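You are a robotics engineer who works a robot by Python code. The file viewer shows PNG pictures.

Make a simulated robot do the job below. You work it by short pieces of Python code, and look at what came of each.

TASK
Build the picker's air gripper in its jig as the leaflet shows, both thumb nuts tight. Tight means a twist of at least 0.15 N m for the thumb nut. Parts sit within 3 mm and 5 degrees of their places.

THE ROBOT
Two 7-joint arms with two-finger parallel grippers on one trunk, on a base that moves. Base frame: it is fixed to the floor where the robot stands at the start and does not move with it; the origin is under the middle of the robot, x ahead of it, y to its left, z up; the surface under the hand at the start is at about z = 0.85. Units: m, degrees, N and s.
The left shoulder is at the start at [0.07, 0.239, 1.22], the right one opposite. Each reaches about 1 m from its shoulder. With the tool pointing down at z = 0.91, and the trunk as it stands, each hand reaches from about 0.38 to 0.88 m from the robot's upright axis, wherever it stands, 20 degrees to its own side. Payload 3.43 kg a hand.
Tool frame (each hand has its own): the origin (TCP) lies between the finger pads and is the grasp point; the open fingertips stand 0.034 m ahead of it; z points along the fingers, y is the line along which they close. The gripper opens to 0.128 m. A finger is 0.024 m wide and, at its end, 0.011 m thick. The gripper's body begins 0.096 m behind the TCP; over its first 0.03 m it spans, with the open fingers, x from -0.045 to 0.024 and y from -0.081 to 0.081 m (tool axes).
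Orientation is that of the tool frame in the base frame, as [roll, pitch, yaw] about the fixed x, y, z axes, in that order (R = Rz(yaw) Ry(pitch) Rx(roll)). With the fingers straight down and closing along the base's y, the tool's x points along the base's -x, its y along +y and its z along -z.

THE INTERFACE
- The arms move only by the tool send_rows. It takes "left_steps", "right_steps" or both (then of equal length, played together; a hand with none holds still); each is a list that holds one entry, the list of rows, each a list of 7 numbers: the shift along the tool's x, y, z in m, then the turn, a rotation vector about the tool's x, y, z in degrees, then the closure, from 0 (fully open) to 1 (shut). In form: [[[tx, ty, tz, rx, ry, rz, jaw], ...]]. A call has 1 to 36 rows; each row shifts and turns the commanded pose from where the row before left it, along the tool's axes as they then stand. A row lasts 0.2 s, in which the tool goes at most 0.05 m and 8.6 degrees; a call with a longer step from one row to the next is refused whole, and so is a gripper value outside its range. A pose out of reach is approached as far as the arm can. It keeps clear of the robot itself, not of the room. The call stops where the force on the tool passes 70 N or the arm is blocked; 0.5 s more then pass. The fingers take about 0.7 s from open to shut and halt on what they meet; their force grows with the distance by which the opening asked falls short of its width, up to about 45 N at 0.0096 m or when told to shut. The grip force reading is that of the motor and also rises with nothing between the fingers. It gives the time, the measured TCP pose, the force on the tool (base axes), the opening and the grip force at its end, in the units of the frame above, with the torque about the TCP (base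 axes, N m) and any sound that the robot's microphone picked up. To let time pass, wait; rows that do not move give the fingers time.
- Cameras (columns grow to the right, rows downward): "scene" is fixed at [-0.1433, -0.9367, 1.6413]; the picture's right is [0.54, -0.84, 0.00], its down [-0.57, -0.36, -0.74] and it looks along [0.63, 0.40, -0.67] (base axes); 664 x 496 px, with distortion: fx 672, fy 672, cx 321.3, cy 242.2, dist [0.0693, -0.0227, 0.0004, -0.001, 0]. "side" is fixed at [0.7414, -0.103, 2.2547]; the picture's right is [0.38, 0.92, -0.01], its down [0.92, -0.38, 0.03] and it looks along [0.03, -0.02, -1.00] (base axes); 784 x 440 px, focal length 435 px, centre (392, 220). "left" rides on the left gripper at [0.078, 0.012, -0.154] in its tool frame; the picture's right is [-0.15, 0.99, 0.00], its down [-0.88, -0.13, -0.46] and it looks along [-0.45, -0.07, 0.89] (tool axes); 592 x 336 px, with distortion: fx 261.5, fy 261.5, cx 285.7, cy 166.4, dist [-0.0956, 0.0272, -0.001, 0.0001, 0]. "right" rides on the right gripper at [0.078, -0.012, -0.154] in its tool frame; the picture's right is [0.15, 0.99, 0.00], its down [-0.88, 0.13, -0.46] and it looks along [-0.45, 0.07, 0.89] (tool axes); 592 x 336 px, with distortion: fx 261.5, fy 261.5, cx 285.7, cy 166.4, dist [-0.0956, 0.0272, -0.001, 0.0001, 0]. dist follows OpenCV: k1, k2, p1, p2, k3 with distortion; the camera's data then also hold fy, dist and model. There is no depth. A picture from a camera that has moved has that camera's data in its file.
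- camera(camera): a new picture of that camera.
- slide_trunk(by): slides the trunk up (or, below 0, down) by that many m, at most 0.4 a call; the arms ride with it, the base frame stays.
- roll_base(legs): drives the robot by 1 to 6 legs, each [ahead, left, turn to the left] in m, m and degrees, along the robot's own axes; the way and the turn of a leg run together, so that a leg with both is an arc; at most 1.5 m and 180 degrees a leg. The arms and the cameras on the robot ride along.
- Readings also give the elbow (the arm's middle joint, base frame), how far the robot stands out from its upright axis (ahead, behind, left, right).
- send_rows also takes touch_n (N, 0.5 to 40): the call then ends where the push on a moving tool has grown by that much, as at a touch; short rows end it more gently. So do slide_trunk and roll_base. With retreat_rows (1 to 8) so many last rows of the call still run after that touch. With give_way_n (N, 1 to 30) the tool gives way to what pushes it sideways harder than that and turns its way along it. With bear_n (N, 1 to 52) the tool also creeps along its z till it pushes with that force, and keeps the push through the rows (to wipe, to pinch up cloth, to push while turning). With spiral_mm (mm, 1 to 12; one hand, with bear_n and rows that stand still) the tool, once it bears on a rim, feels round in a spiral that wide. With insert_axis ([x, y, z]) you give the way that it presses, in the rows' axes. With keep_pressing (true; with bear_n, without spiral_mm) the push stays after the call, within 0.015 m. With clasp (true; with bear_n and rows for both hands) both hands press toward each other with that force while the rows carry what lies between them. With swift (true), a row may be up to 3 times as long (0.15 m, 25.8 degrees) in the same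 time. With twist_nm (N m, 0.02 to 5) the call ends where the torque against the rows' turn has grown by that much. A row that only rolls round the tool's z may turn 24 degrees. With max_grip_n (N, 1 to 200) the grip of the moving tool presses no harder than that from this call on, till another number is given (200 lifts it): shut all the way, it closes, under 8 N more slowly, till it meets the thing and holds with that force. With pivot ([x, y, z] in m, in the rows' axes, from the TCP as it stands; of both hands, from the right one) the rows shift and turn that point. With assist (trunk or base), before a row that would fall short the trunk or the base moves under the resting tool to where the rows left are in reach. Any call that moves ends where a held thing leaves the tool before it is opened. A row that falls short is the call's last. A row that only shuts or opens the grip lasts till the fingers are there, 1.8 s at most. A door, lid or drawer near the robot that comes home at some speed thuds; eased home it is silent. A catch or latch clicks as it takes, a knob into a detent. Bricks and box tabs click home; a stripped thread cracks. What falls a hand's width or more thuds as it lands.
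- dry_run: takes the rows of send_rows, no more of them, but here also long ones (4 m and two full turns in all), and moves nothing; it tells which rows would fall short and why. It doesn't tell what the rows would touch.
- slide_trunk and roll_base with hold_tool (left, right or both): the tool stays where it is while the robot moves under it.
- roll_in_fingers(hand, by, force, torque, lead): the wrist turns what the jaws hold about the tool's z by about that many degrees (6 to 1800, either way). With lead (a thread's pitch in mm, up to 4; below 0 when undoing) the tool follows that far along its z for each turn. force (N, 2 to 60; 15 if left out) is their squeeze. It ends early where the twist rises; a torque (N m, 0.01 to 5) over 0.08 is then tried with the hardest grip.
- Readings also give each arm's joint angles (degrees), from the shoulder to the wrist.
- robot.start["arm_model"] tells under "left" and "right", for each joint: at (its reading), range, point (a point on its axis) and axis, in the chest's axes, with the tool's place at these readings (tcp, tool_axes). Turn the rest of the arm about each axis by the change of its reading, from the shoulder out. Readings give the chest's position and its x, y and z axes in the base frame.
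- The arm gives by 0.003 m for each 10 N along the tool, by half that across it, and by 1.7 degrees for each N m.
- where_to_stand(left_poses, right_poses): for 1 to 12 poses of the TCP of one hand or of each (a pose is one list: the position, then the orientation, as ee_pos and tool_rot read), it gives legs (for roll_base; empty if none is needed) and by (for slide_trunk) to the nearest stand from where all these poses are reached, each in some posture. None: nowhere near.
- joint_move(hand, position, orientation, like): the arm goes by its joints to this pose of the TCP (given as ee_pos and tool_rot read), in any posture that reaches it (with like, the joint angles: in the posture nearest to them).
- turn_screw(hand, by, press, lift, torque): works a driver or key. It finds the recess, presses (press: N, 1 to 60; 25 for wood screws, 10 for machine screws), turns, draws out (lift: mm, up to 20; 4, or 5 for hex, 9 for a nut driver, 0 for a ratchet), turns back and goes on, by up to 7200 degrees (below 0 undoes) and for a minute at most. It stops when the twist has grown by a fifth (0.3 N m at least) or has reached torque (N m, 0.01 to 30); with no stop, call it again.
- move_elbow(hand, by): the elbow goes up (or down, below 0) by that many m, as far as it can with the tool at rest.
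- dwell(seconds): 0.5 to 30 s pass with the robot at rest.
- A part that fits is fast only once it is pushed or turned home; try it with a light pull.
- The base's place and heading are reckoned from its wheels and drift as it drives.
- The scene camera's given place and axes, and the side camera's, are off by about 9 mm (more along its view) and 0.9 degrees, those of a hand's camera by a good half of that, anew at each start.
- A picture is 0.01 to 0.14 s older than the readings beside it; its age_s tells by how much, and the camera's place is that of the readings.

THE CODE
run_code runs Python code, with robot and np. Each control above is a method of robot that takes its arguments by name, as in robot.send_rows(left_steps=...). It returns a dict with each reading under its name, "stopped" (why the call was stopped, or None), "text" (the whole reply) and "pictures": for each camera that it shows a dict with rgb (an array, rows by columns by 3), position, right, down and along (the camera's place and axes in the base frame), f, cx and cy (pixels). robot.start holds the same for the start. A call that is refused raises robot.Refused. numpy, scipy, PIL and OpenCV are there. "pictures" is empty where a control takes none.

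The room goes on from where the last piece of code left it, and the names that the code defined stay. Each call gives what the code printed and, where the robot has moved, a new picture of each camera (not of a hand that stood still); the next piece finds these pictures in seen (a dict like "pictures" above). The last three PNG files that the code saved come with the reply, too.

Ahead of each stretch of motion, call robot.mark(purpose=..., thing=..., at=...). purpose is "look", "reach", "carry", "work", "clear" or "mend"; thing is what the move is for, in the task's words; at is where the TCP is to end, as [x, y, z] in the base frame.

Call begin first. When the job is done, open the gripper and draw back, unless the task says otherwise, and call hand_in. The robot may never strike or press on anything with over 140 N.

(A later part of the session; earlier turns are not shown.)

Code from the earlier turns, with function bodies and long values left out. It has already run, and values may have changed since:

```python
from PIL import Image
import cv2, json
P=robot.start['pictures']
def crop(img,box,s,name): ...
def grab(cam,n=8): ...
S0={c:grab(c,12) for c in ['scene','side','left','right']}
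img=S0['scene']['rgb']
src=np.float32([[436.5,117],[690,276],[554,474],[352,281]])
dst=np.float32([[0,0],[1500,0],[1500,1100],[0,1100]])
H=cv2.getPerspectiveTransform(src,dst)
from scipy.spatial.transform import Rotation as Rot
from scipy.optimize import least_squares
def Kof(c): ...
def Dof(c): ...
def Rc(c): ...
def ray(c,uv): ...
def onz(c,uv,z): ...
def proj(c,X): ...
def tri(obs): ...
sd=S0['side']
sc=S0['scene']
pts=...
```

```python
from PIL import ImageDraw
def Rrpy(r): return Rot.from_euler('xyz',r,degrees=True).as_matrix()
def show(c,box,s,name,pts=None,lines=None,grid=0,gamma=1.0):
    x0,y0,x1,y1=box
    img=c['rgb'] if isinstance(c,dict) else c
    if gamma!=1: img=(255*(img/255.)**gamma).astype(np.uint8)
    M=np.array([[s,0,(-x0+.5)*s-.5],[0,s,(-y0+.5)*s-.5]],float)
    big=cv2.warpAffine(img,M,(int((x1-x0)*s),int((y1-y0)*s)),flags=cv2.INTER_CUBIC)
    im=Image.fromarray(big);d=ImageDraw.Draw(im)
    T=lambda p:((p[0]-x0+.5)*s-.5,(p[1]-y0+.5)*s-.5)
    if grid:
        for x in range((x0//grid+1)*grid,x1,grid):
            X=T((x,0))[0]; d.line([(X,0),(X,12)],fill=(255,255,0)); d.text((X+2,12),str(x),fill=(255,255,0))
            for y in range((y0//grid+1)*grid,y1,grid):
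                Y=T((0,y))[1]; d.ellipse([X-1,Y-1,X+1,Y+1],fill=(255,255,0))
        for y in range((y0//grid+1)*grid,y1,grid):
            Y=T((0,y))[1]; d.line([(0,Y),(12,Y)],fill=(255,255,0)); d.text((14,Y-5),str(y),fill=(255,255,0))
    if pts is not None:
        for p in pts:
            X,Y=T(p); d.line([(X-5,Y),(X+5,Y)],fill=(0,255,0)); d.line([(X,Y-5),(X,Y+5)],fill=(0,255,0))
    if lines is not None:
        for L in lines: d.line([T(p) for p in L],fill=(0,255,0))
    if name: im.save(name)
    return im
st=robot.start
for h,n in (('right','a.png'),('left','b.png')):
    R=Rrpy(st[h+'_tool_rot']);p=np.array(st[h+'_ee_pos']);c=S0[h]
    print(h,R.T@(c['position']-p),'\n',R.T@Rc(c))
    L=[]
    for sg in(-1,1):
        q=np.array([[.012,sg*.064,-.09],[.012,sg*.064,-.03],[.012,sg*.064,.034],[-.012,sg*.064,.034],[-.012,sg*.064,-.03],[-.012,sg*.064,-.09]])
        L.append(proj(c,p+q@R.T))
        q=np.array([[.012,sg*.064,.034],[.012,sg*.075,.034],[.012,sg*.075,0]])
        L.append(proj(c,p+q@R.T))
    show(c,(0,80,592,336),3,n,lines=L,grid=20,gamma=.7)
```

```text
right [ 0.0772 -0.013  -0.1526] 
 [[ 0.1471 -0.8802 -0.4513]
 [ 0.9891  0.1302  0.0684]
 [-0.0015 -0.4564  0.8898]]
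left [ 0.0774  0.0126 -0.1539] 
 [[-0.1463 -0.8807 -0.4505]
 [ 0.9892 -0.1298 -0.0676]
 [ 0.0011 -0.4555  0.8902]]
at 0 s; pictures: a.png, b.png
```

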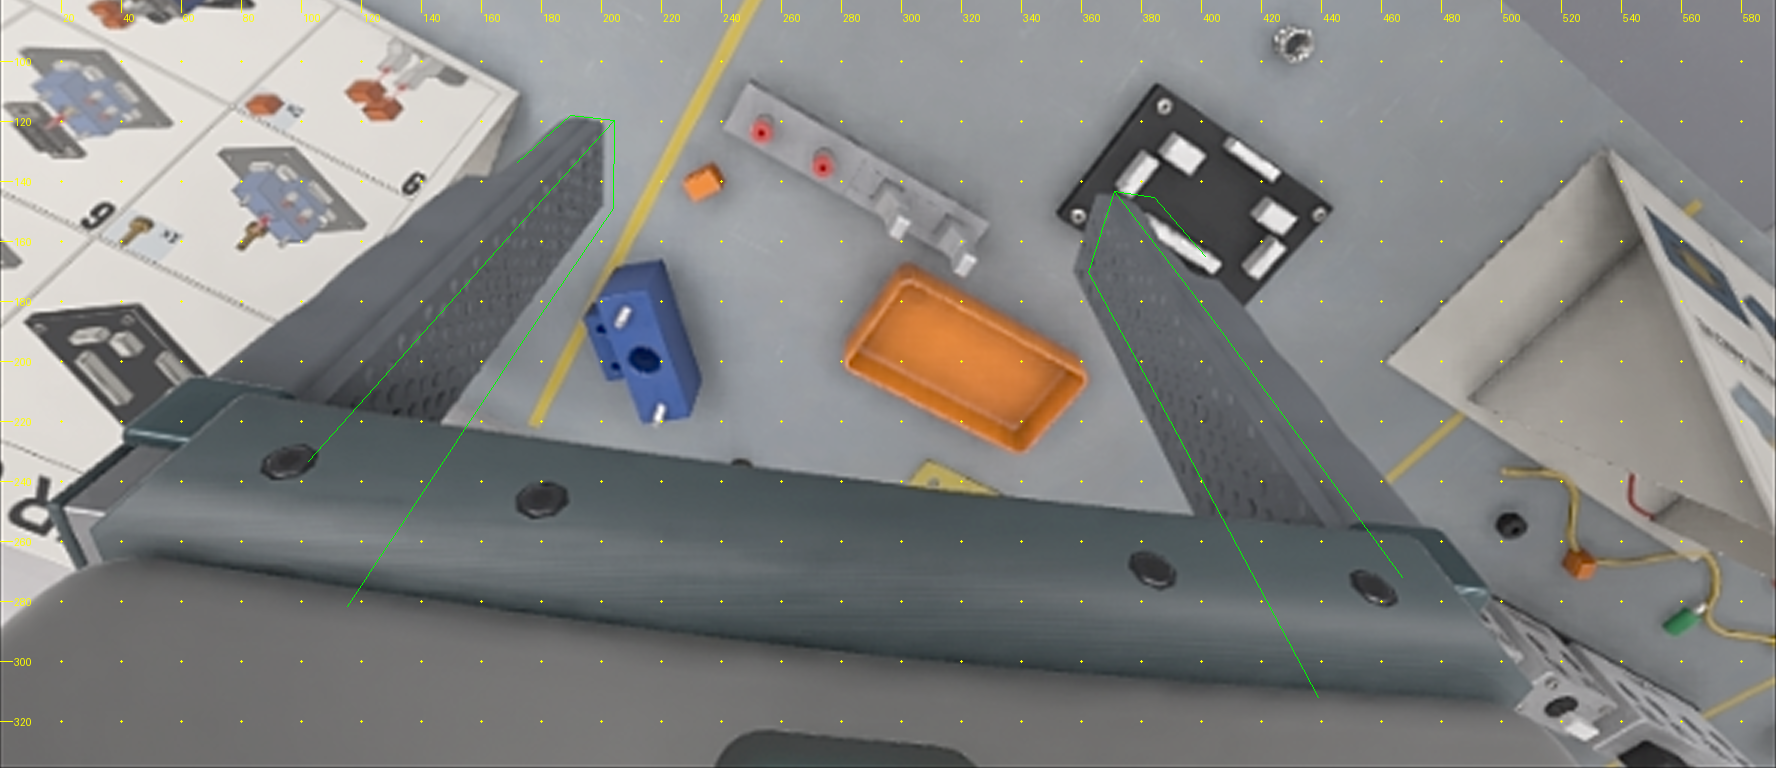

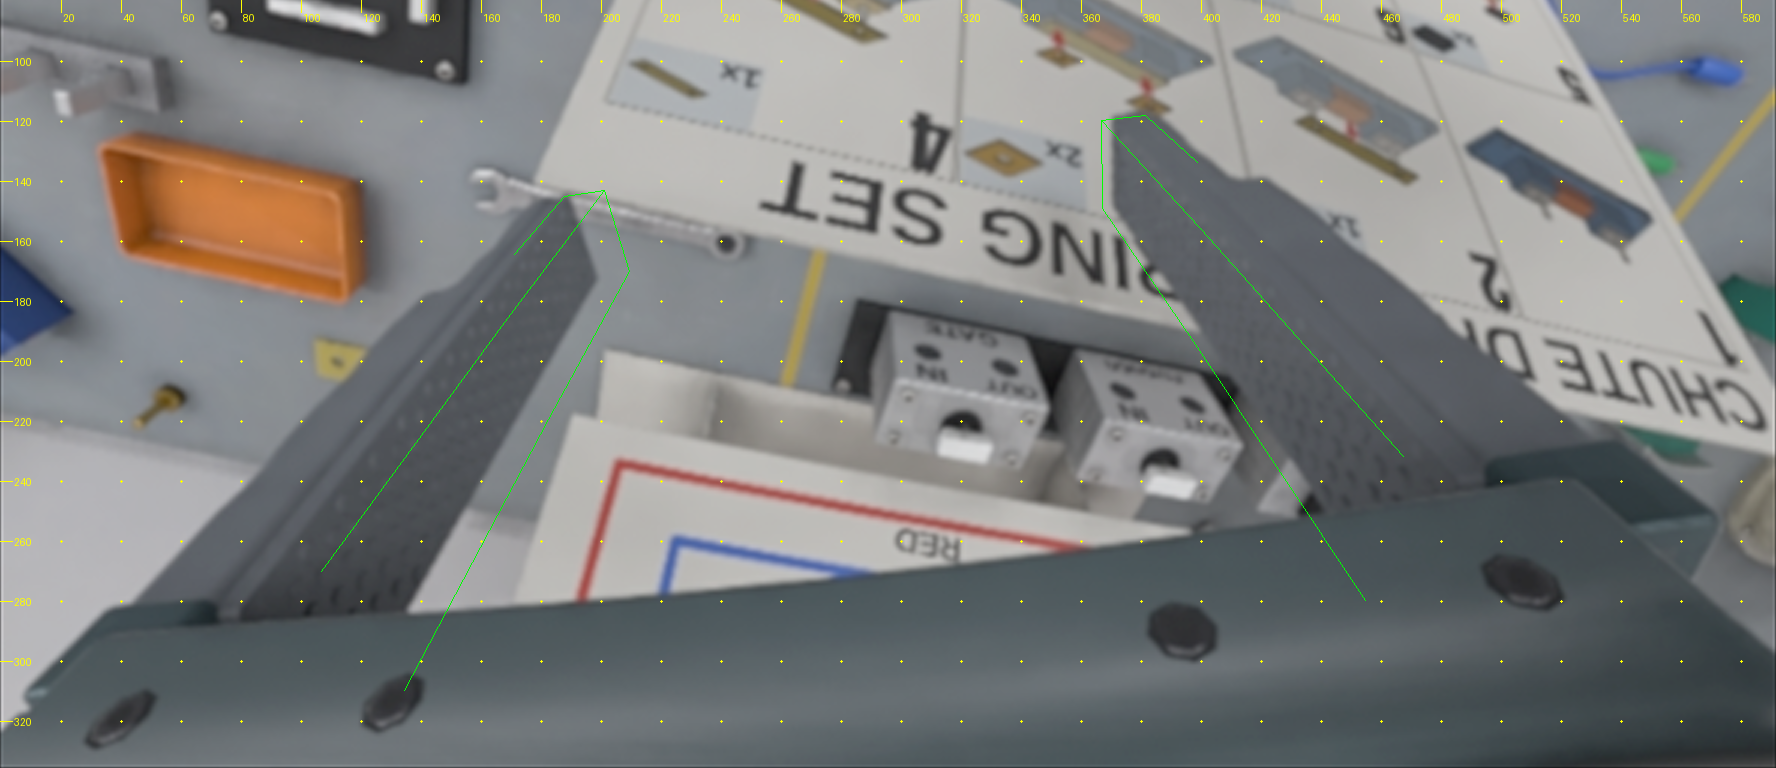

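```python
def tile(ims,name,cols=2):
    w=max(i.width for i in ims);h=max(i.height for i in ims);rows=(len(ims)+cols-1)//cols
    T=Image.new('RGB',(w*cols,h*rows))
    for k,i in enumerate(ims): T.paste(i,((k%cols)*w,(k//cols)*h))
    T.save(name)
tile([show(S0['right'],(170,110,220,160),14,None,grid=5,gamma=.8),show(S0['right'],(345,130,395,180),14,None,grid=5,gamma=.6),
      show(S0['left'],(165,135,215,185),14,None,grid=5,gamma=.8),show(S0['left'],(355,108,405,158),14,None,grid=5,gamma=.8)],'a.png')
tile([show(S0['right'],(185,160,245,225),11,None,grid=5,gamma=.7),show(S0['scene'],(325,170,385,235),11,None,grid=5,gamma=.7),
      show(S0['side'],(260,210,305,255),15,None,grid=5,gamma=.7),show(S0['scene'],(220,180,295,260),9,None,grid=5,gamma=.8)],'b.png')
show(S0['scene'],(0,150,330,496),4,'c.png',grid=20,gamma=.6)
```

```text
at 0 s; pictures: a.png, b.png, c.png
```

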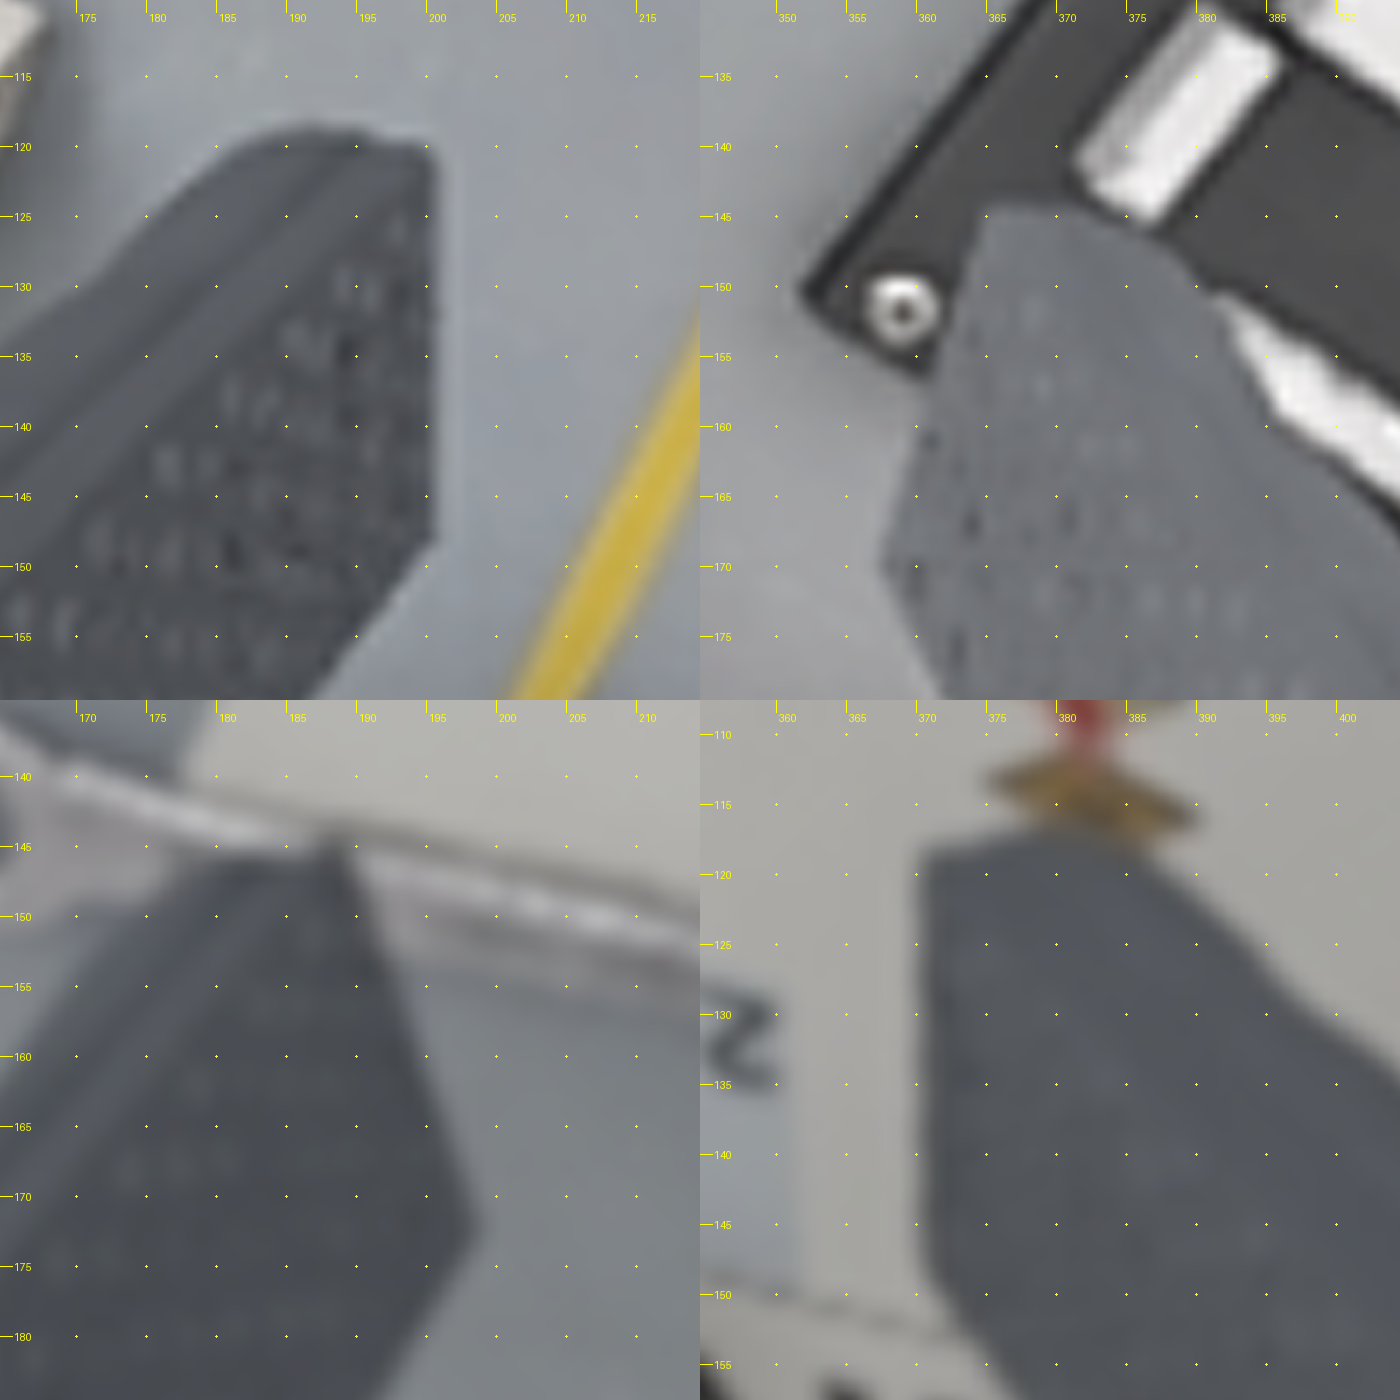

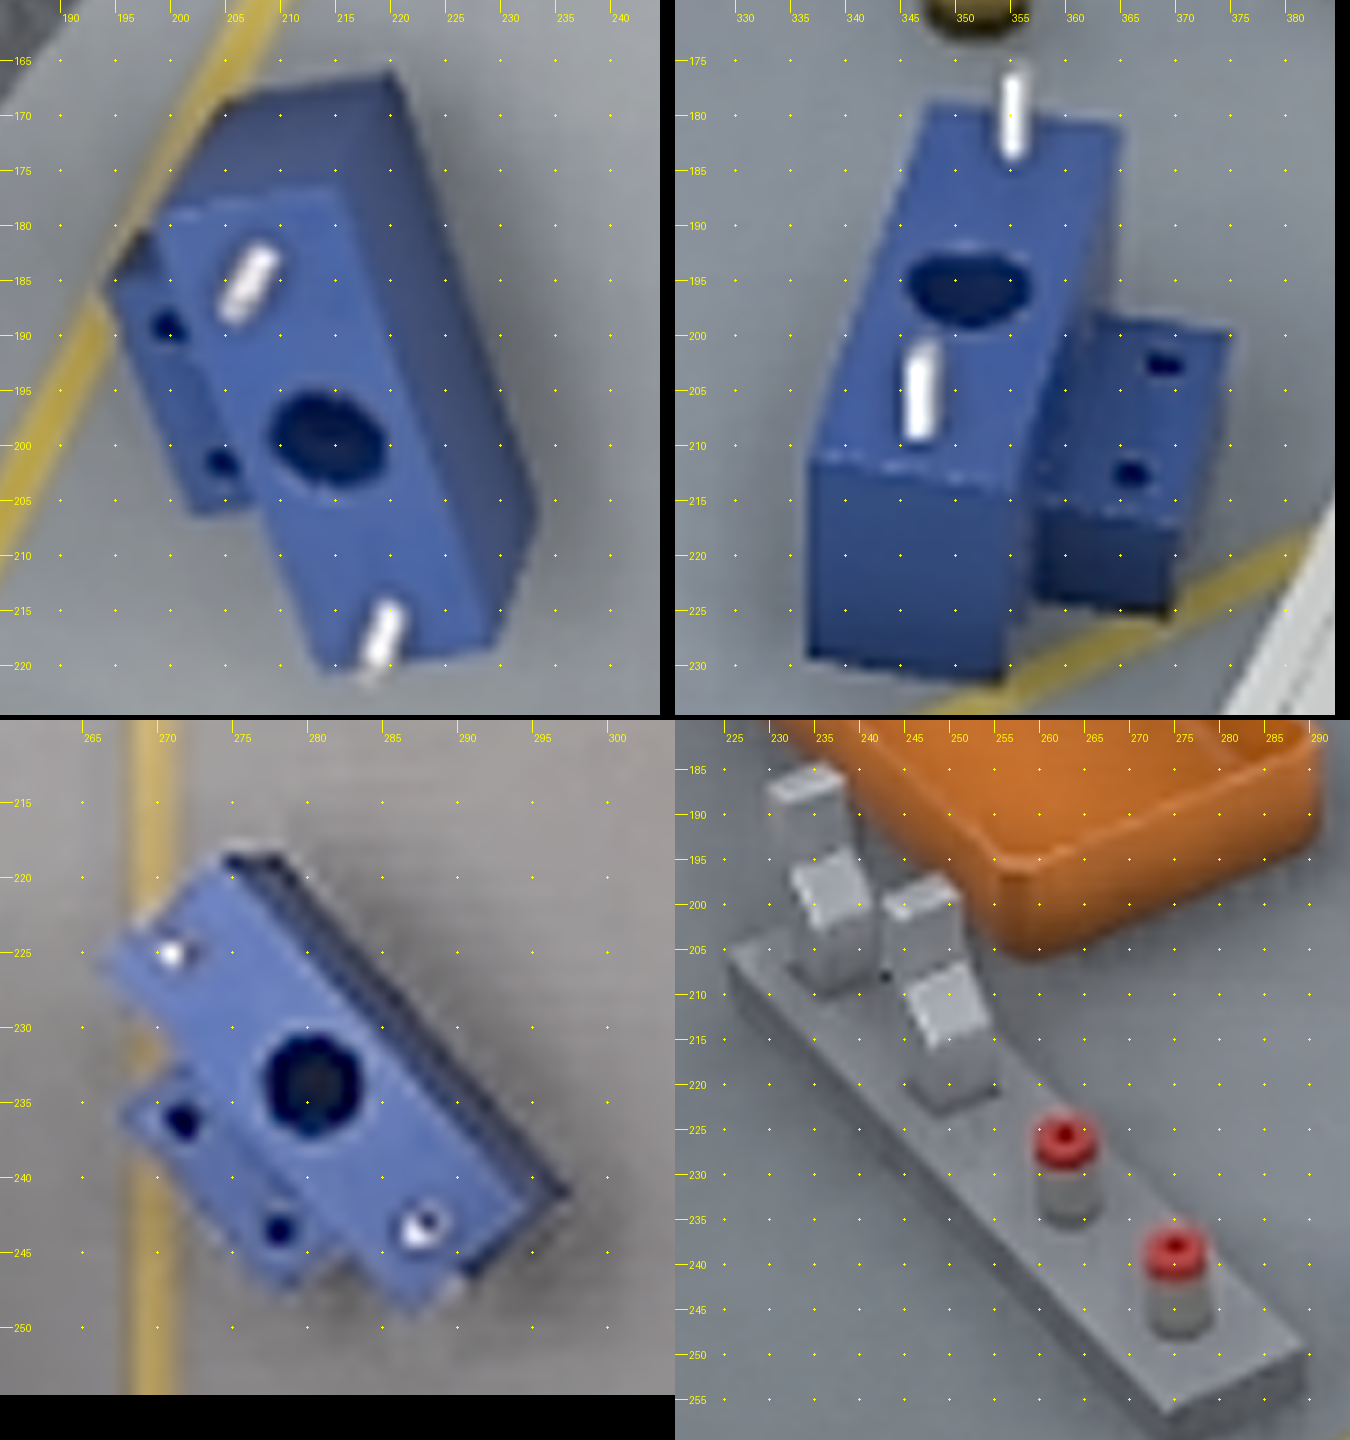

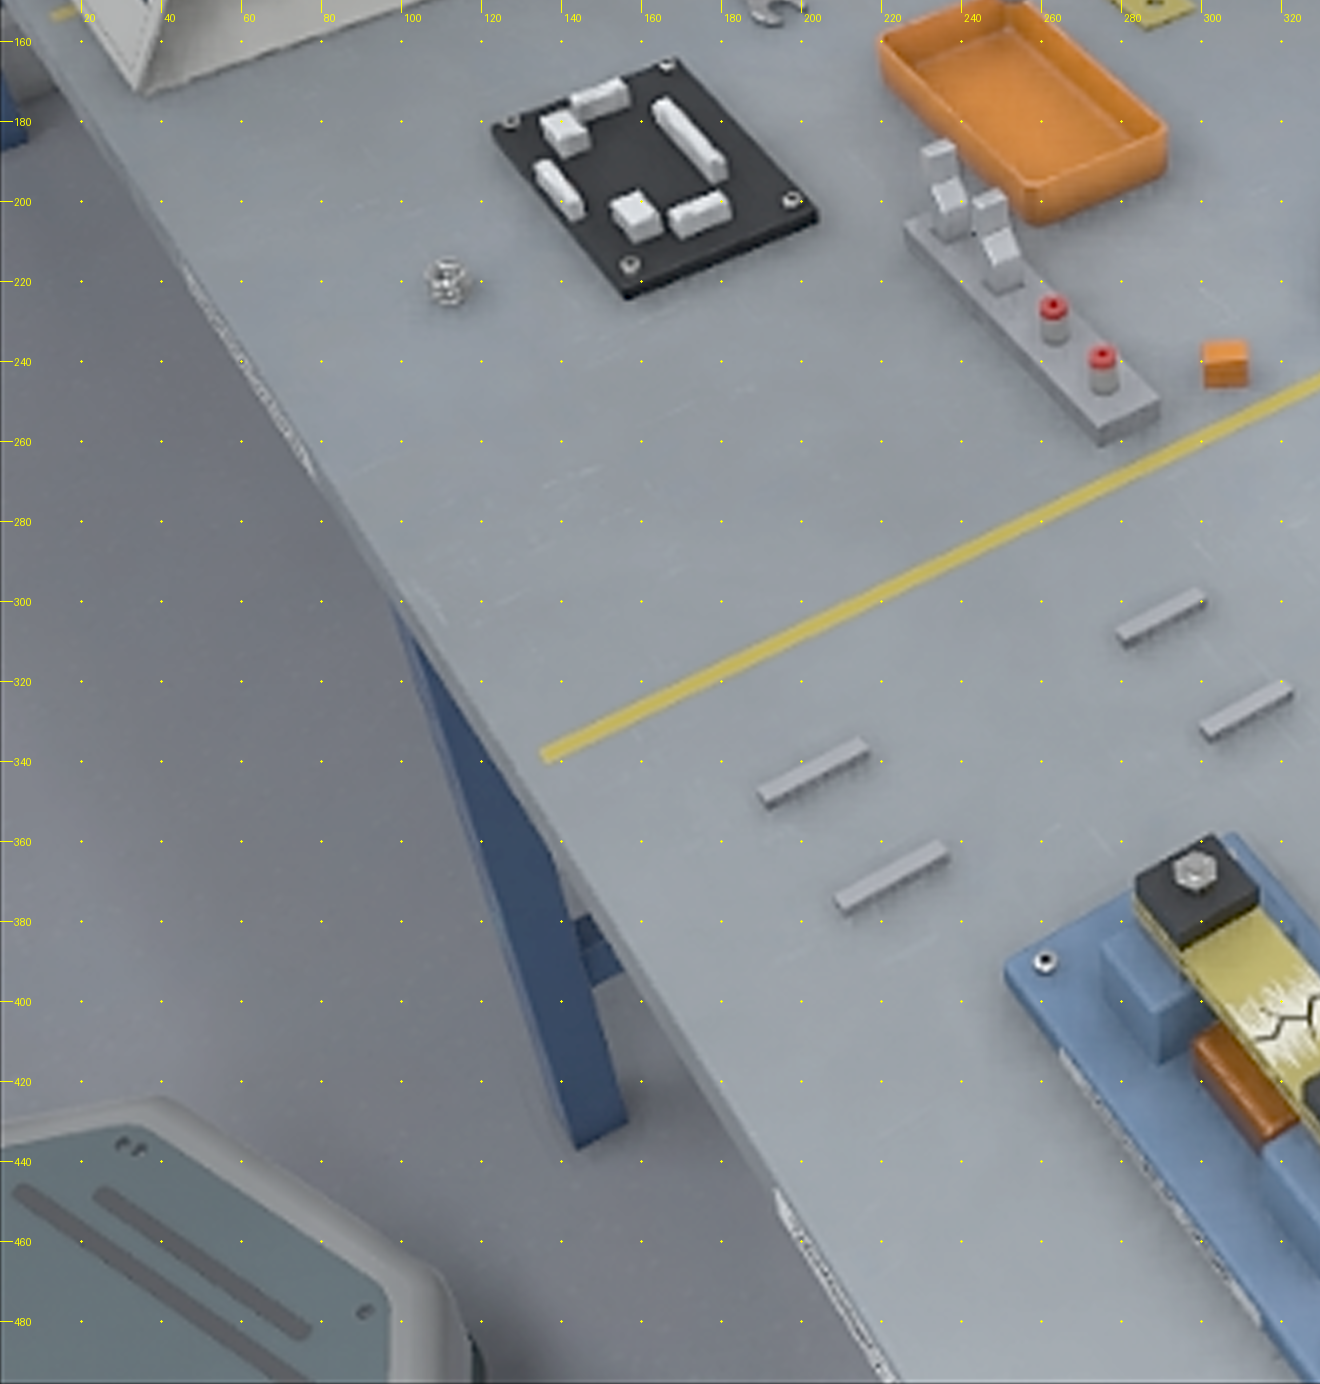

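```python
tile([show(S0['right'],(345,85,450,190),7,None,grid=10,gamma=.8),show(S0['scene'],(100,140,210,235),7,None,grid=10,gamma=.8),
      show(S0['side'],(335,110,395,175),11,None,grid=5,gamma=.8),show(S0['left'],(55,15,165,115),7,None,grid=10,gamma=.8)],'a.png')
tile([show(S0['right'],(455,130,592,310),4,None,grid=10,gamma=.8),show(S0['scene'],(0,0,280,180),3,None,grid=10,gamma=.8),
      show(S0['side'],(410,90,610,300),3.5,None,grid=10,gamma=.8),show(S0['left'],(170,170,460,290),3,None,grid=10,gamma=.8)],'b.png')
```

```text
at 0 s; pictures: a.png, b.png
```

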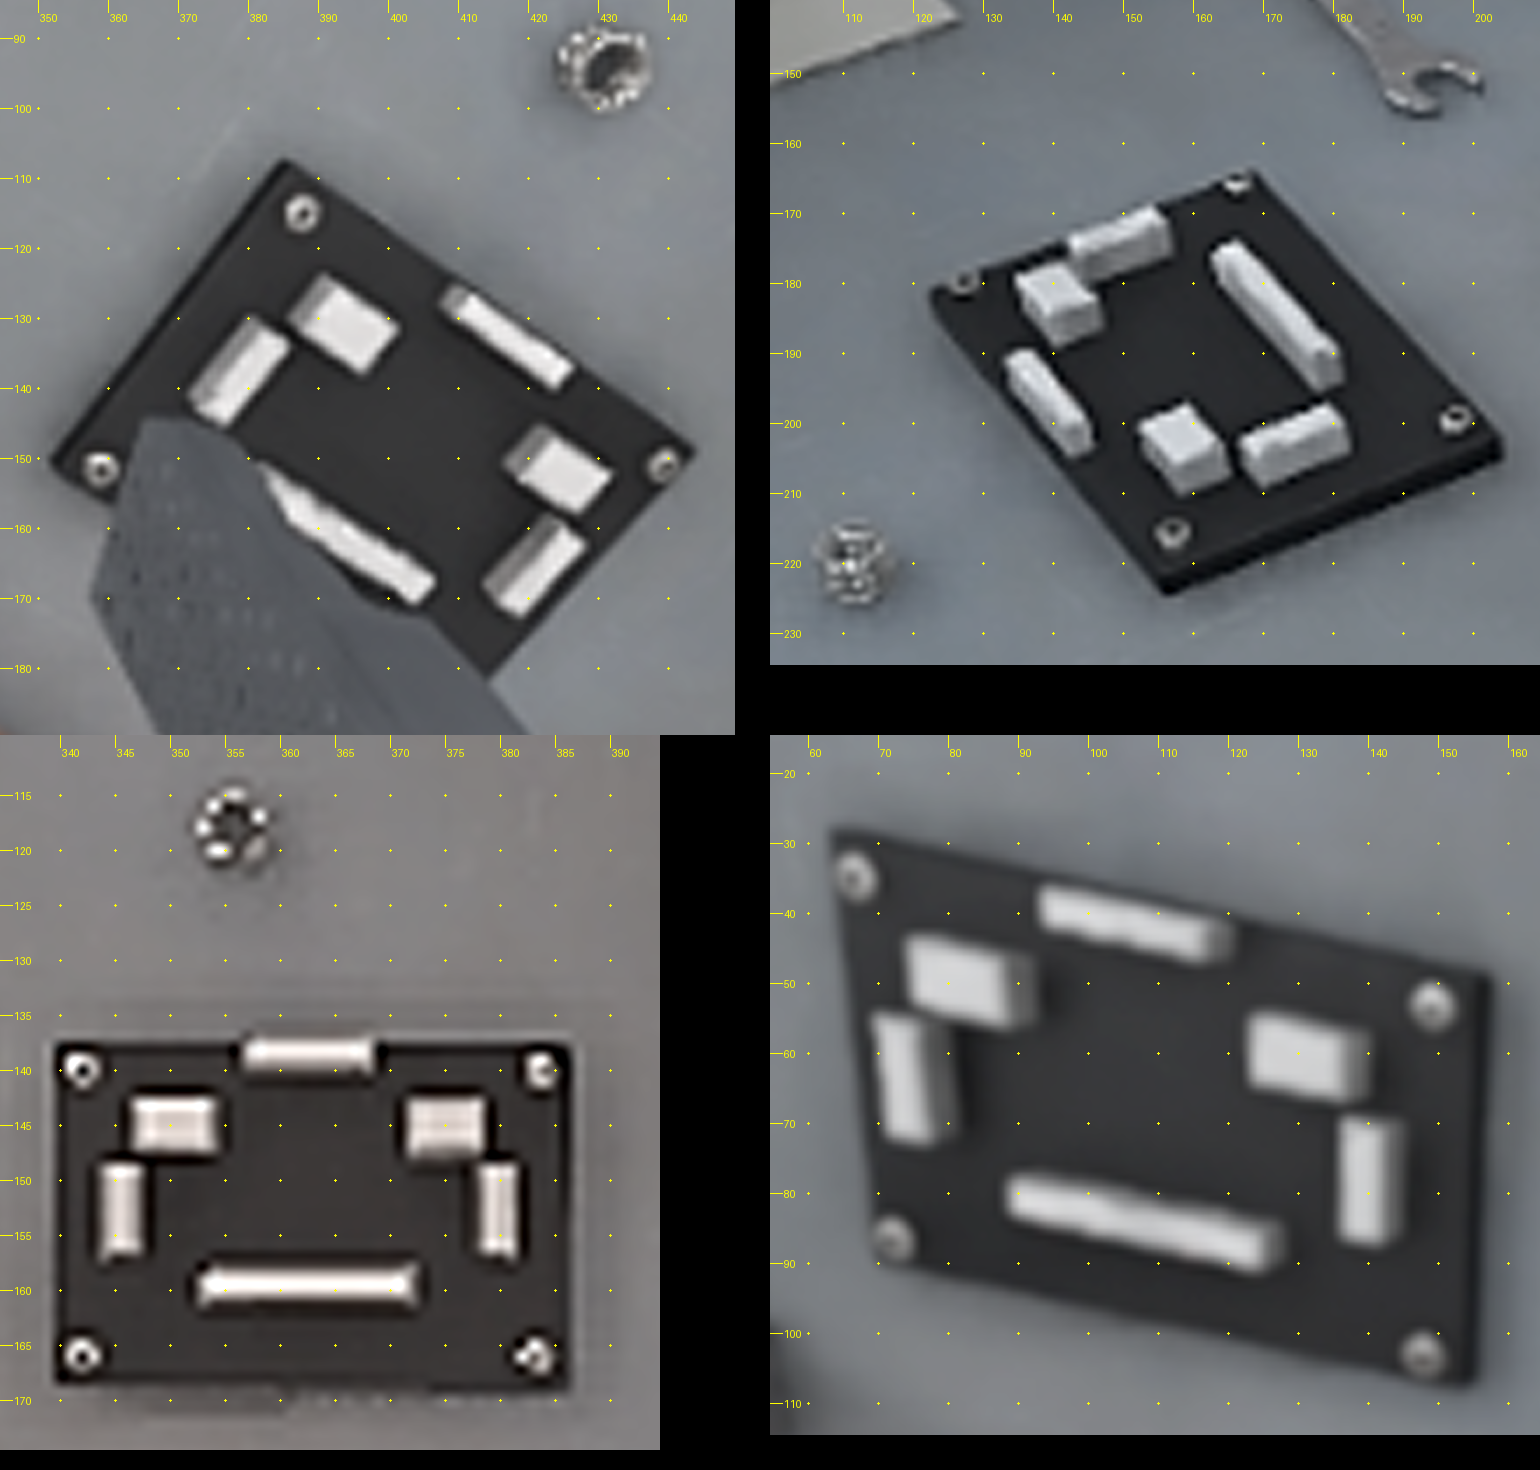

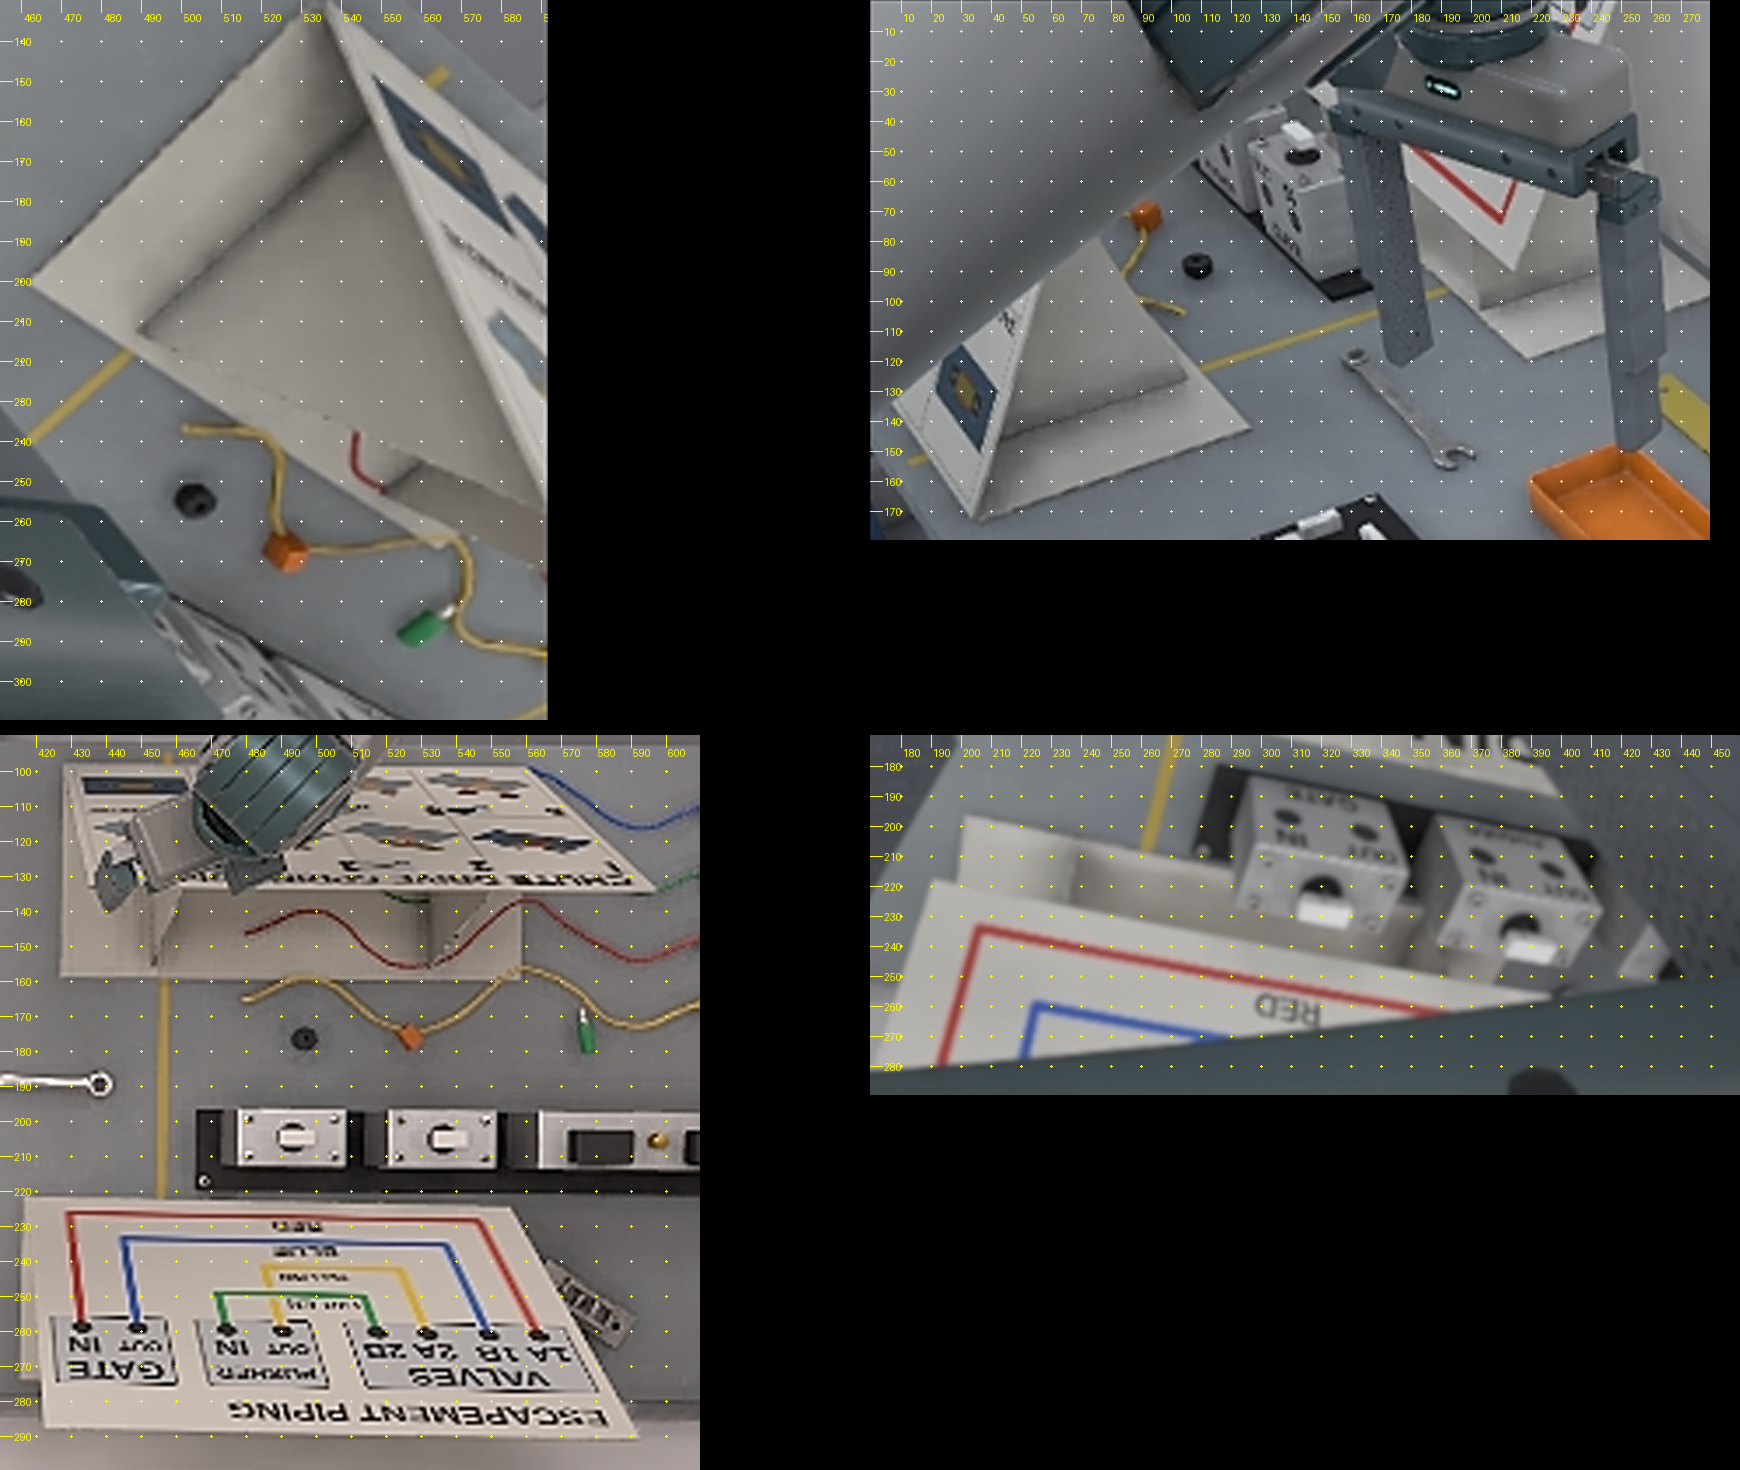

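```python
# frames: name -> dict(cam, pic, p, R, gap)
FR={}
def nominal(h):
    s=1 if h=='right' else -1
    M=np.array([[s*0.1467,-0.8805,-0.4509],[0.9892,s*0.130,s*0.068],[0,-0.456,0.890]])
    u,_,vt=np.linalg.svd(M); return np.array([0.078,-s*0.012,-0.154]),u@vt
def addframe(name,cam,pic,rd=None):
    f=dict(cam=cam,pic=pic)
    if cam in('left','right'):
        f['p']=np.array(rd[cam+'_ee_pos']);f['R']=Rrpy(rd[cam+'_tool_rot']);f['gap']=rd[cam+'_finger_gap']
        t,M=nominal(cam); Rt=Rc(pic)@M.T; f['Rc']=Rt; f['pc']=np.array(pic['position'])-Rt@t
    FR[name]=f; return f
for c in S0: addframe(c+'0',c,S0[c],st)
CAL={c:np.zeros(6) for c in S0}
def camof(name,cal=None,dp=None):
    f=FR[name];c=f['cam'];x=(cal or CAL)[c];q=dict(f['pic'])
    if c in('left','right'):
        t,M=nominal(c);p=(f['p']+f['pc'])/2;R=Rot.from_matrix([f['R'],f['Rc']]).mean().as_matrix() if 'Rm' not in f else f['Rm']
        f['Rm']=R;f['pm']=p
        if dp is None: dp=f.get('dp')
        if dp is not None: p=p+dp[:3];R=Rot.from_rotvec(dp[3:]).as_matrix()@R
        q['position']=p+R@(t+x[:3]);W=R@Rot.from_rotvec(x[3:]).as_matrix()@M;q['tp']=p;q['tR']=R
    else:
        q['position']=np.array(f['pic']['position'])+x[:3];W=Rot.from_rotvec(x[3:]).as_matrix()@Rc(f['pic'])
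    q['right'],q['down'],q['along']=W.T; return q
def toolcam(h,cal=None):
    t,M=nominal(h);x=(cal or CAL)[h];q={k:v for k,v in S0[h].items() if k!='rgb'}
    q['position']=t+x[:3];q['right'],q['down'],q['along']=(Rot.from_rotvec(x[3:]).as_matrix()@M).T;return q
OBS={
 'jFR':{'right0':(387.7,114.9),'scene0':(157.1,215.6),'side0':(342.0,139.8),'left0':(66.6,34.6)},
 'jFL':{'right0':(439.4,151.0),'scene0':(127.2,179.7),'side0':(383.8,140.0),'left0':(149.1,53.2)},
 'jBR':{'right0':(358.9,151.5),'scene0':(197.5,199.3),'side0':(342.0,166.0),'left0':(72.1,86.4)},
 'jBL':{'scene0':(166.3,165.6),'side0':(383.2,166.0),'left0':(147.8,102.9)},
 'bore0':{'right0':(214.4,199.5),'scene0':(351.3,195.8),'side0':(280.3,233.8)},
 'hA0':{'right0':(199.8,189.2),'scene0':(366.1,212.6),'side0':(271.7,236.3)},
 'hB0':{'right0':(204.8,201.7),'scene0':(369.0,202.7),'side0':(278.2,243.5)},
 'tNS':{'right0':(198.3,178.6),'scene0':(355.5,214.2)},'tNB':{'right0':(214.9,176.4),'scene0':(336.5,211.2)},
 'tFB':{'right0':(229.6,218.6),'scene0':(347.4,178.7)},'tFS':{'right0':(213.6,220.9),'scene0':(365.2,181.0)},
 'bNB':{'right0':(220.2,166.0),'scene0':(336.4,229.4)},'bNS':{'right0':(204.3,168.8),'scene0':(354.7,232.0)},
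 'fit1':{'right0':(253.4,123.8),'scene0':(275.1,237.9)},'fit2':{'right0':(274.0,135.4),'scene0':(262.9,225.5)},
 'nut1':{'right0':(104,36),'scene0':(378.3,351.8),'side0':(193.8,180.0)},
 'nut2':{'right0':(503.3,254.6),'scene0':(108.7,88.2),'side0':(496.6,176.3)},
 'pad2':{'right0':(526,267.5),'scene0':(91.5,71.5),'side0':(526.8,175.8)},
 'ring':{'left0':(241.8,160.8),'scene0':(161.5,118),'side0':(438.2,189.3)},
 'chuteBR':{'right0':(462,200),'scene0':(126.3,142),'side0':(427,158.5)},
 'escLo':{'left0':(190,218),'scene0':(214.5,89.5),'side0':(416.6,221.7)},
 'escRed':{'left0':(205.5,233.5),'scene0':(210,73.5),'side0':(429.3,226)},
 'escFoot':{'left0':(201,196),'scene0':(219,119)},
 'gateTop':{'left0':(320.5,228),'scene0':(142,44),'side0':(494.6,204.6)},
 'airTop':{'scene0':(436.5,117),'side0':(205.7,256.6)},
 'airLo':{'scene0':(352,281),'side0':(239.6,199.6),'right0':(172.3,110.7)},
}
FING={'right':[((.012,-.064,.034),(200.8,119.9)),((-.012,-.064,.034),(200.8,148.3)),((.012,.064,.034),(364.8,144.2)),((-.012,.064,.034),(357.3,170.0))],
      'left':[((.012,-.064,.034),(189.2,144.0)),((-.012,-.064,.034),(198.8,172.6)),((.012,.064,.034),(370.1,118.2)),((-.012,.064,.034),(370.3,148.8))]}
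PT={}
def BA(verbose=True,sp=0.0004,sr=0.06):
    global CAL
    cams=list(CAL);names=[k for k in OBS if len(OBS[k])>1]
    hf=sorted({f for k in names for f in OBS[k] if FR[f]['cam'] in('left','right')})
    X0=[tri([(camof(f),uv) for f,uv in OBS[k].items()])[0] for k in names]
    x0=np.concatenate([np.concatenate([CAL[c] for c in cams]),np.zeros(6*len(hf)),np.ravel(X0)])
    byf={}
    for i,k in enumerate(names):
        for f,uv in OBS[k].items(): byf.setdefault(f,[]).append((i,uv))
    def res(x,det=False):
        cal={c:x[6*i:6*i+6] for i,c in enumerate(cams)};o=6*len(cams)
        dps={f:x[o+6*i:o+6*i+6] for i,f in enumerate(hf)};X=x[o+6*len(hf):].reshape(-1,3);r=[];D={}
        for f,l in byf.items():
            e=proj(camof(f,cal,dps.get(f)),X[[i for i,_ in l]])-np.array([uv for _,uv in l]);r.append(e.ravel()/.4);D[f]={names[i]:np.round(ee,1).tolist() for (i,_),ee in zip(l,e) if np.hypot(*ee)>.7}
        for h in FING:
            e=proj(toolcam(h,cal),[a for a,b in FING[h]])-np.array([b for a,b in FING[h]]);r.append(e.ravel()/.4);D['fing'+h]=np.round(e,1).tolist()
        pr=[]
        for c in cams:
            s=(.004,.4) if c in('left','right') else (.008,.7)
            pr+= [cal[c][:3]/s[0],cal[c][3:]/np.radians(s[1])]
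        for f in hf: pr+=[dps[f][:3]/sp,dps[f][3:]/np.radians(sr)]
        r=np.concatenate(r);r=np.sign(r)*np.sqrt(2*4*(np.sqrt(1+r*r/4)-1))
        return (cal,dps,X,D) if det else np.concatenate([r]+pr)
    s=least_squares(res,x0,x_scale=1e-3,method='lm')
    cal,dps,X,D=res(s.x,True);CAL=cal
    for f in hf: FR[f]['dp']=dps[f]
    PT.update(dict(zip(names,X)))
    if verbose:
        for c in cams: print(c,np.round(CAL[c][:3]*1e3,1),np.round(np.degrees(CAL[c][3:]),2))
        for f in hf: print(f,np.round(dps[f][:3]*1e3,2),np.round(np.degrees(dps[f][3:]),2))
        print({k:v for k,v in D.items() if v},'cost',s.cost)
BA()
e=(PT['jFL']-PT['jFR'])+(PT['jBL']-PT['jBR']);TH=np.degrees(np.arctan2(e[1],e[0]))-90;print('bench',TH)
def Rz(a): return Rot.from_euler('z',a,degrees=True).as_matrix()
def tob(X): return np.array(X)@Rz(TH)
def frb(X): return np.array(X)@Rz(TH).T
for k in PT: print(k,PT[k],tob(PT[k]))
sd=camof('side0');sc=camof('scene0')
print('leg',tob(onz(sc,(144,437),0)),tob(onz(sc,(156,430),0)),tob(onz(sc,(6,185),0)))
print('chute top',tob(onz(sd,(597,134.5),1.11)),tob(onz(sd,(436,133.5),1.11)),'esc top',tob(onz(sd,(592,290.5),1.19)),tob(onz(sd,(556,224.7),PT['escLo'][2])))
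print('cover',tob(onz(sd,(576,251),.857)),'edge',tob(onz(sd,(392,91.5),.85)),tob(onz(sd,(392,276),.85)))
```

```text
scene [-2.7 -3.5  6.5] [ 0.05  0.04 -0.28]
side [-0.1 -2.4 -7.2] [-0.04 -0.41  0.63]
left [-6.   1.7 16.4] [-0.33 -0.42  0.08]
right [ 0.   4.1 -2. ] [ 0.43  0.2  -0.19]
left0 [-0.02  0.01  0.04] [ 0.   -0.01 -0.01]
right0 [ 0.02  0.   -0.04] [-0.01  0.01  0.  ]
{'fingright': [[0.2, -0.2], [-0.1, 0.3], [0.3, -0.5], [-0.4, 0.4]], 'fingleft': [[0.1, -0.2], [0.3, 0.2], [-0.2, -0.6], [-0.2, 0.6]]} cost 25.992737732946967
bench -22.41191231237616
jFR [ 0.4929 -0.1858  0.86  ] [0.5265 0.0162 0.86  ]
jFL [ 0.5434 -0.0636  0.86  ] [0.5266 0.1484 0.86  ]
jBR [ 0.5688 -0.2172  0.8599] [0.6087 0.0161 0.8599]
jBL [ 0.619  -0.0952  0.8596] [0.6085 0.148  0.8596]
bore0 [ 0.6972 -0.4743  0.89  ] [ 0.8254 -0.1726  0.89  ]
hA0 [ 0.693  -0.5087  0.8684] [ 0.8346 -0.2061  0.8684]
hB0 [ 0.7221 -0.4987  0.8675] [ 0.8577 -0.1857  0.8675]
tNS [ 0.6569 -0.506   0.8886] [ 0.8002 -0.2173  0.8886]
tNB [ 0.6454 -0.4743  0.8903] [ 0.7775 -0.1925  0.8903]
tFB [ 0.7374 -0.4426  0.8909] [ 0.8504 -0.128   0.8909]
tFS [ 0.7485 -0.4745  0.8911] [ 0.8729 -0.1532  0.8911]
bNB [ 0.6458 -0.4745  0.8473] [ 0.778  -0.1925  0.8473]
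bNS [ 0.6572 -0.5062  0.8472] [ 0.8005 -0.2174  0.8472]
fit1 [ 0.5397 -0.415   0.8787] [ 0.6572 -0.1779  0.8787]
fit2 [ 0.5554 -0.3778  0.8782] [ 0.6575 -0.1375  0.8782]
nut1 [ 0.434  -0.6749  0.855 ] [ 0.6586 -0.4584  0.855 ]
nut2 [0.7841 0.2274 0.8551] [0.6381 0.5092 0.8551]
pad2 [0.8185 0.3169 0.856 ] [0.6359 0.605  0.856 ]
ring [0.7537 0.0395 0.854 ] [0.6817 0.3239 0.854 ]
chuteBR [0.6481 0.0434 0.8495] [0.5827 0.2872 0.8495]
escLo [ 0.8208 -0.0637  0.9228] [0.7831 0.2541 0.9228]
escRed [ 0.8446 -0.0355  0.9419] [0.7943 0.2892 0.9419]
escFoot [ 0.8229 -0.064   0.8492] [0.7851 0.2545 0.8492]
gateTop [0.8564 0.168  0.9495] [0.7276 0.4818 0.9495]
airTop [ 0.6864 -0.6209  1.1082] [ 0.8713 -0.3123  1.1082]
airLo [ 0.5457 -0.5654  0.8497] [ 0.72   -0.3146  0.8497]
leg [0.4193 0.1917 0.    ] [0.4551 0.1924 0.    ] [0.4562 1.5603 0.    ]
chute top [0.5441 0.7077 1.11  ] [0.5446 0.2908 1.11  ] esc top [0.9354 0.669  1.19  ] [0.7878 0.6766 0.9228]
cover [0.8746 0.7668 0.857 ] edge [0.3717 0.1734 0.85  ] [0.9619 0.1784 0.85  ]
at 0 s; pictures: none, as the robot has not moved
```

```python
from scipy.ndimage import gaussian_filter1d
R0=np.diag([-1.,1,-1])
def Rd(psi): return Rz(psi)@R0
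def psi_of(R): return float(np.degrees(np.arctan2(-R[1,0],-R[0,0])))
def rpy(R): return Rot.from_matrix(R).as_euler('xyz',degrees=True).tolist()
RD=dict(st)
CMD={h:(FR[h+'0']['pm'].copy(),Rd(0)) for h in('left','right')}
JAW={'left':0.,'right':0.}
def jw(gap): return float(np.clip(1-gap/0.128,0,1))
def plan(h,wps,v=0.04,w=7.5,sm=0.7,start=None):
    """wps: (pos, psi or R[, v]); returns list of poses, one a row"""
    p,R=start or CMD[h];Ps=[np.array(p)];Rs=[R];T=[0.]
    for wp in wps:
        q=np.array(wp[0],float);Q=Rd(wp[1]) if np.isscalar(wp[1]) else wp[1];vv=wp[2] if len(wp)>2 else v
        a=np.degrees(Rot.from_matrix(Rs[-1].T@Q).magnitude())
        T.append(T[-1]+max(np.linalg.norm(q-Ps[-1])/vv,a/w,1e-3));Ps.append(q);Rs.append(Q)
    ps=np.unwrap([np.radians(psi_of(r)) for r in Rs]);tl=[Rot.from_matrix(r@Rd(np.degrees(s)).T).as_rotvec() for r,s in zip(Rs,ps)]
    V=np.c_[np.array(Ps),ps,np.array(tl)]
    pad=1.3*sm;n=max(1,int(np.ceil(T[-1]+2*pad-.3)));tt=np.linspace(-pad-3,T[-1]+pad+3,2001);dt=tt[1]-tt[0]
    F=np.array([np.interp(tt,T,V[:,k]) for k in range(7)]).T
    if sm>0: F=gaussian_filter1d(F,sm/dt,axis=0,mode='nearest')
    ts=np.linspace(-pad,T[-1]+pad,n+1)[1:];G=np.array([np.interp(ts,tt,F[:,k]) for k in range(7)]).T;G[-1]=V[-1]
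    return [(g[:3],Rot.from_rotvec(g[4:]).as_matrix()@Rd(np.degrees(g[3]))) for g in G]
def torows(h,poses,jaw=None,start=None):
    p,R=start or CMD[h];rows=[];j=JAW[h]
    for i,(q,Q) in enumerate(poses):
        if jaw is not None:
            if np.isscalar(jaw): j=jaw
            else:
                for k,val in jaw:
                    if i>=(k if k>=0 else len(poses)+k): j=val
        rows.append([float(x) for x in np.r_[R.T@(q-p),np.degrees(Rot.from_matrix(R.T@Q).as_rotvec()),j]]);p,R=q,Q
    return rows
LOG=[]
def meas(h): return np.array(RD[h+'_ee_pos']),Rrpy(RD[h+'_tool_rot'])
def note(r,hs=('right',),full=False):
    global RD
    RD.update({k:v for k,v in r.items() if k!='pictures'});LOG.append({k:v for k,v in r.items() if k!='pictures'})
    if full: print(r['text'])
    elif r.get('stopped'): print('STOPPED:',r['stopped'])
    if not full:
        ex=[l for l in r['text'].split('\n') if l.split(':')[0] not in r]
        if ex: print('TXT',ex)
    for h in hs:
        p,R=meas(h);print(h,'t',r.get('time'),'p',p,'b',tob(p),'psi %.2f'%psi_of(R),'err mm',np.round((p-CMD[h][0])*1e3,1),'rot',np.round(np.degrees(Rot.from_matrix(R@CMD[h][1].T).as_rotvec()),2),'F',RD[h+'_force'],'T',RD[h+'_ft_torque'],'gap',RD[h+'_finger_gap'],'gf',RD[h+'_gripper_force'])
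def go(h,wps,jaw=None,hold=0,v=0.04,w=7.5,sm=0.7,full=False,**kw):
    poses=plan(h,wps,v,w,sm) if wps else []
    poses=poses+[poses[-1] if poses else CMD[h]]*hold
    rows=torows(h,poses,jaw)
    for i in range(0,len(rows),36):
        r=robot.send_rows(**{h+'_steps':[rows[i:i+36]]},**kw)
        if r.get('stopped'): break
    JAW[h]=rows[-1][6];CMD[h]=poses[-1];note(r,(h,),full)
    if r.get('stopped'): CMD[h]=(meas(h)[0],poses[-1][1])
    return r
def dry(h,wps,**kw):
    rows=torows(h,plan(h,wps,**kw));print(len(rows),'rows');r=robot.dry_run(**{h+'_steps':[rows[:36]]});print(r['text']);return r
def snap(name,h,n=4):
    pic=grab(h,n);addframe(name,h,pic,RD);c=camof(name);f=FR[name]
    print(name,'cam-vs-reading mm',np.round((f['pc']-f['p'])*1e3,1),np.round(np.degrees(Rot.from_matrix(f['Rc']@f['R'].T).as_rotvec()),2));return c
dry('right',[([0.68,-0.46,1.02],90),([0.697,-0.474,0.98],109),([0.697,-0.474,0.904],109)])
dry('right',[([0.812,-0.405,0.98],-22),([0.812,-0.405,0.892],-22)])
def pose6(pb,psib): return list(map(float,frb(pb)))+rpy(Rd(psib+TH))
print(robot.where_to_stand(left_poses=[pose6([.875,.767,.885],0),pose6([.567,.082,.94],0),pose6([.638,.509,.885],90)],right_poses=[pose6([.659,-.458,.885],0),pose6([.567,.082,.94],0)])['text'])
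```

```text
18 rows
every row is in reach
14 rows
right hand would fall short: row 9, 10, 11, 12, 13, 14 (row 9: joint 1, 2 at its end (1 is at the shoulder); short by 0.013 m and 1.0 degrees; another posture of the arm reaches the last pose; with assist the robot looks for a place from which the rows are in reach)
legs: None
by: None
at 0 s; pictures: scene, side
```

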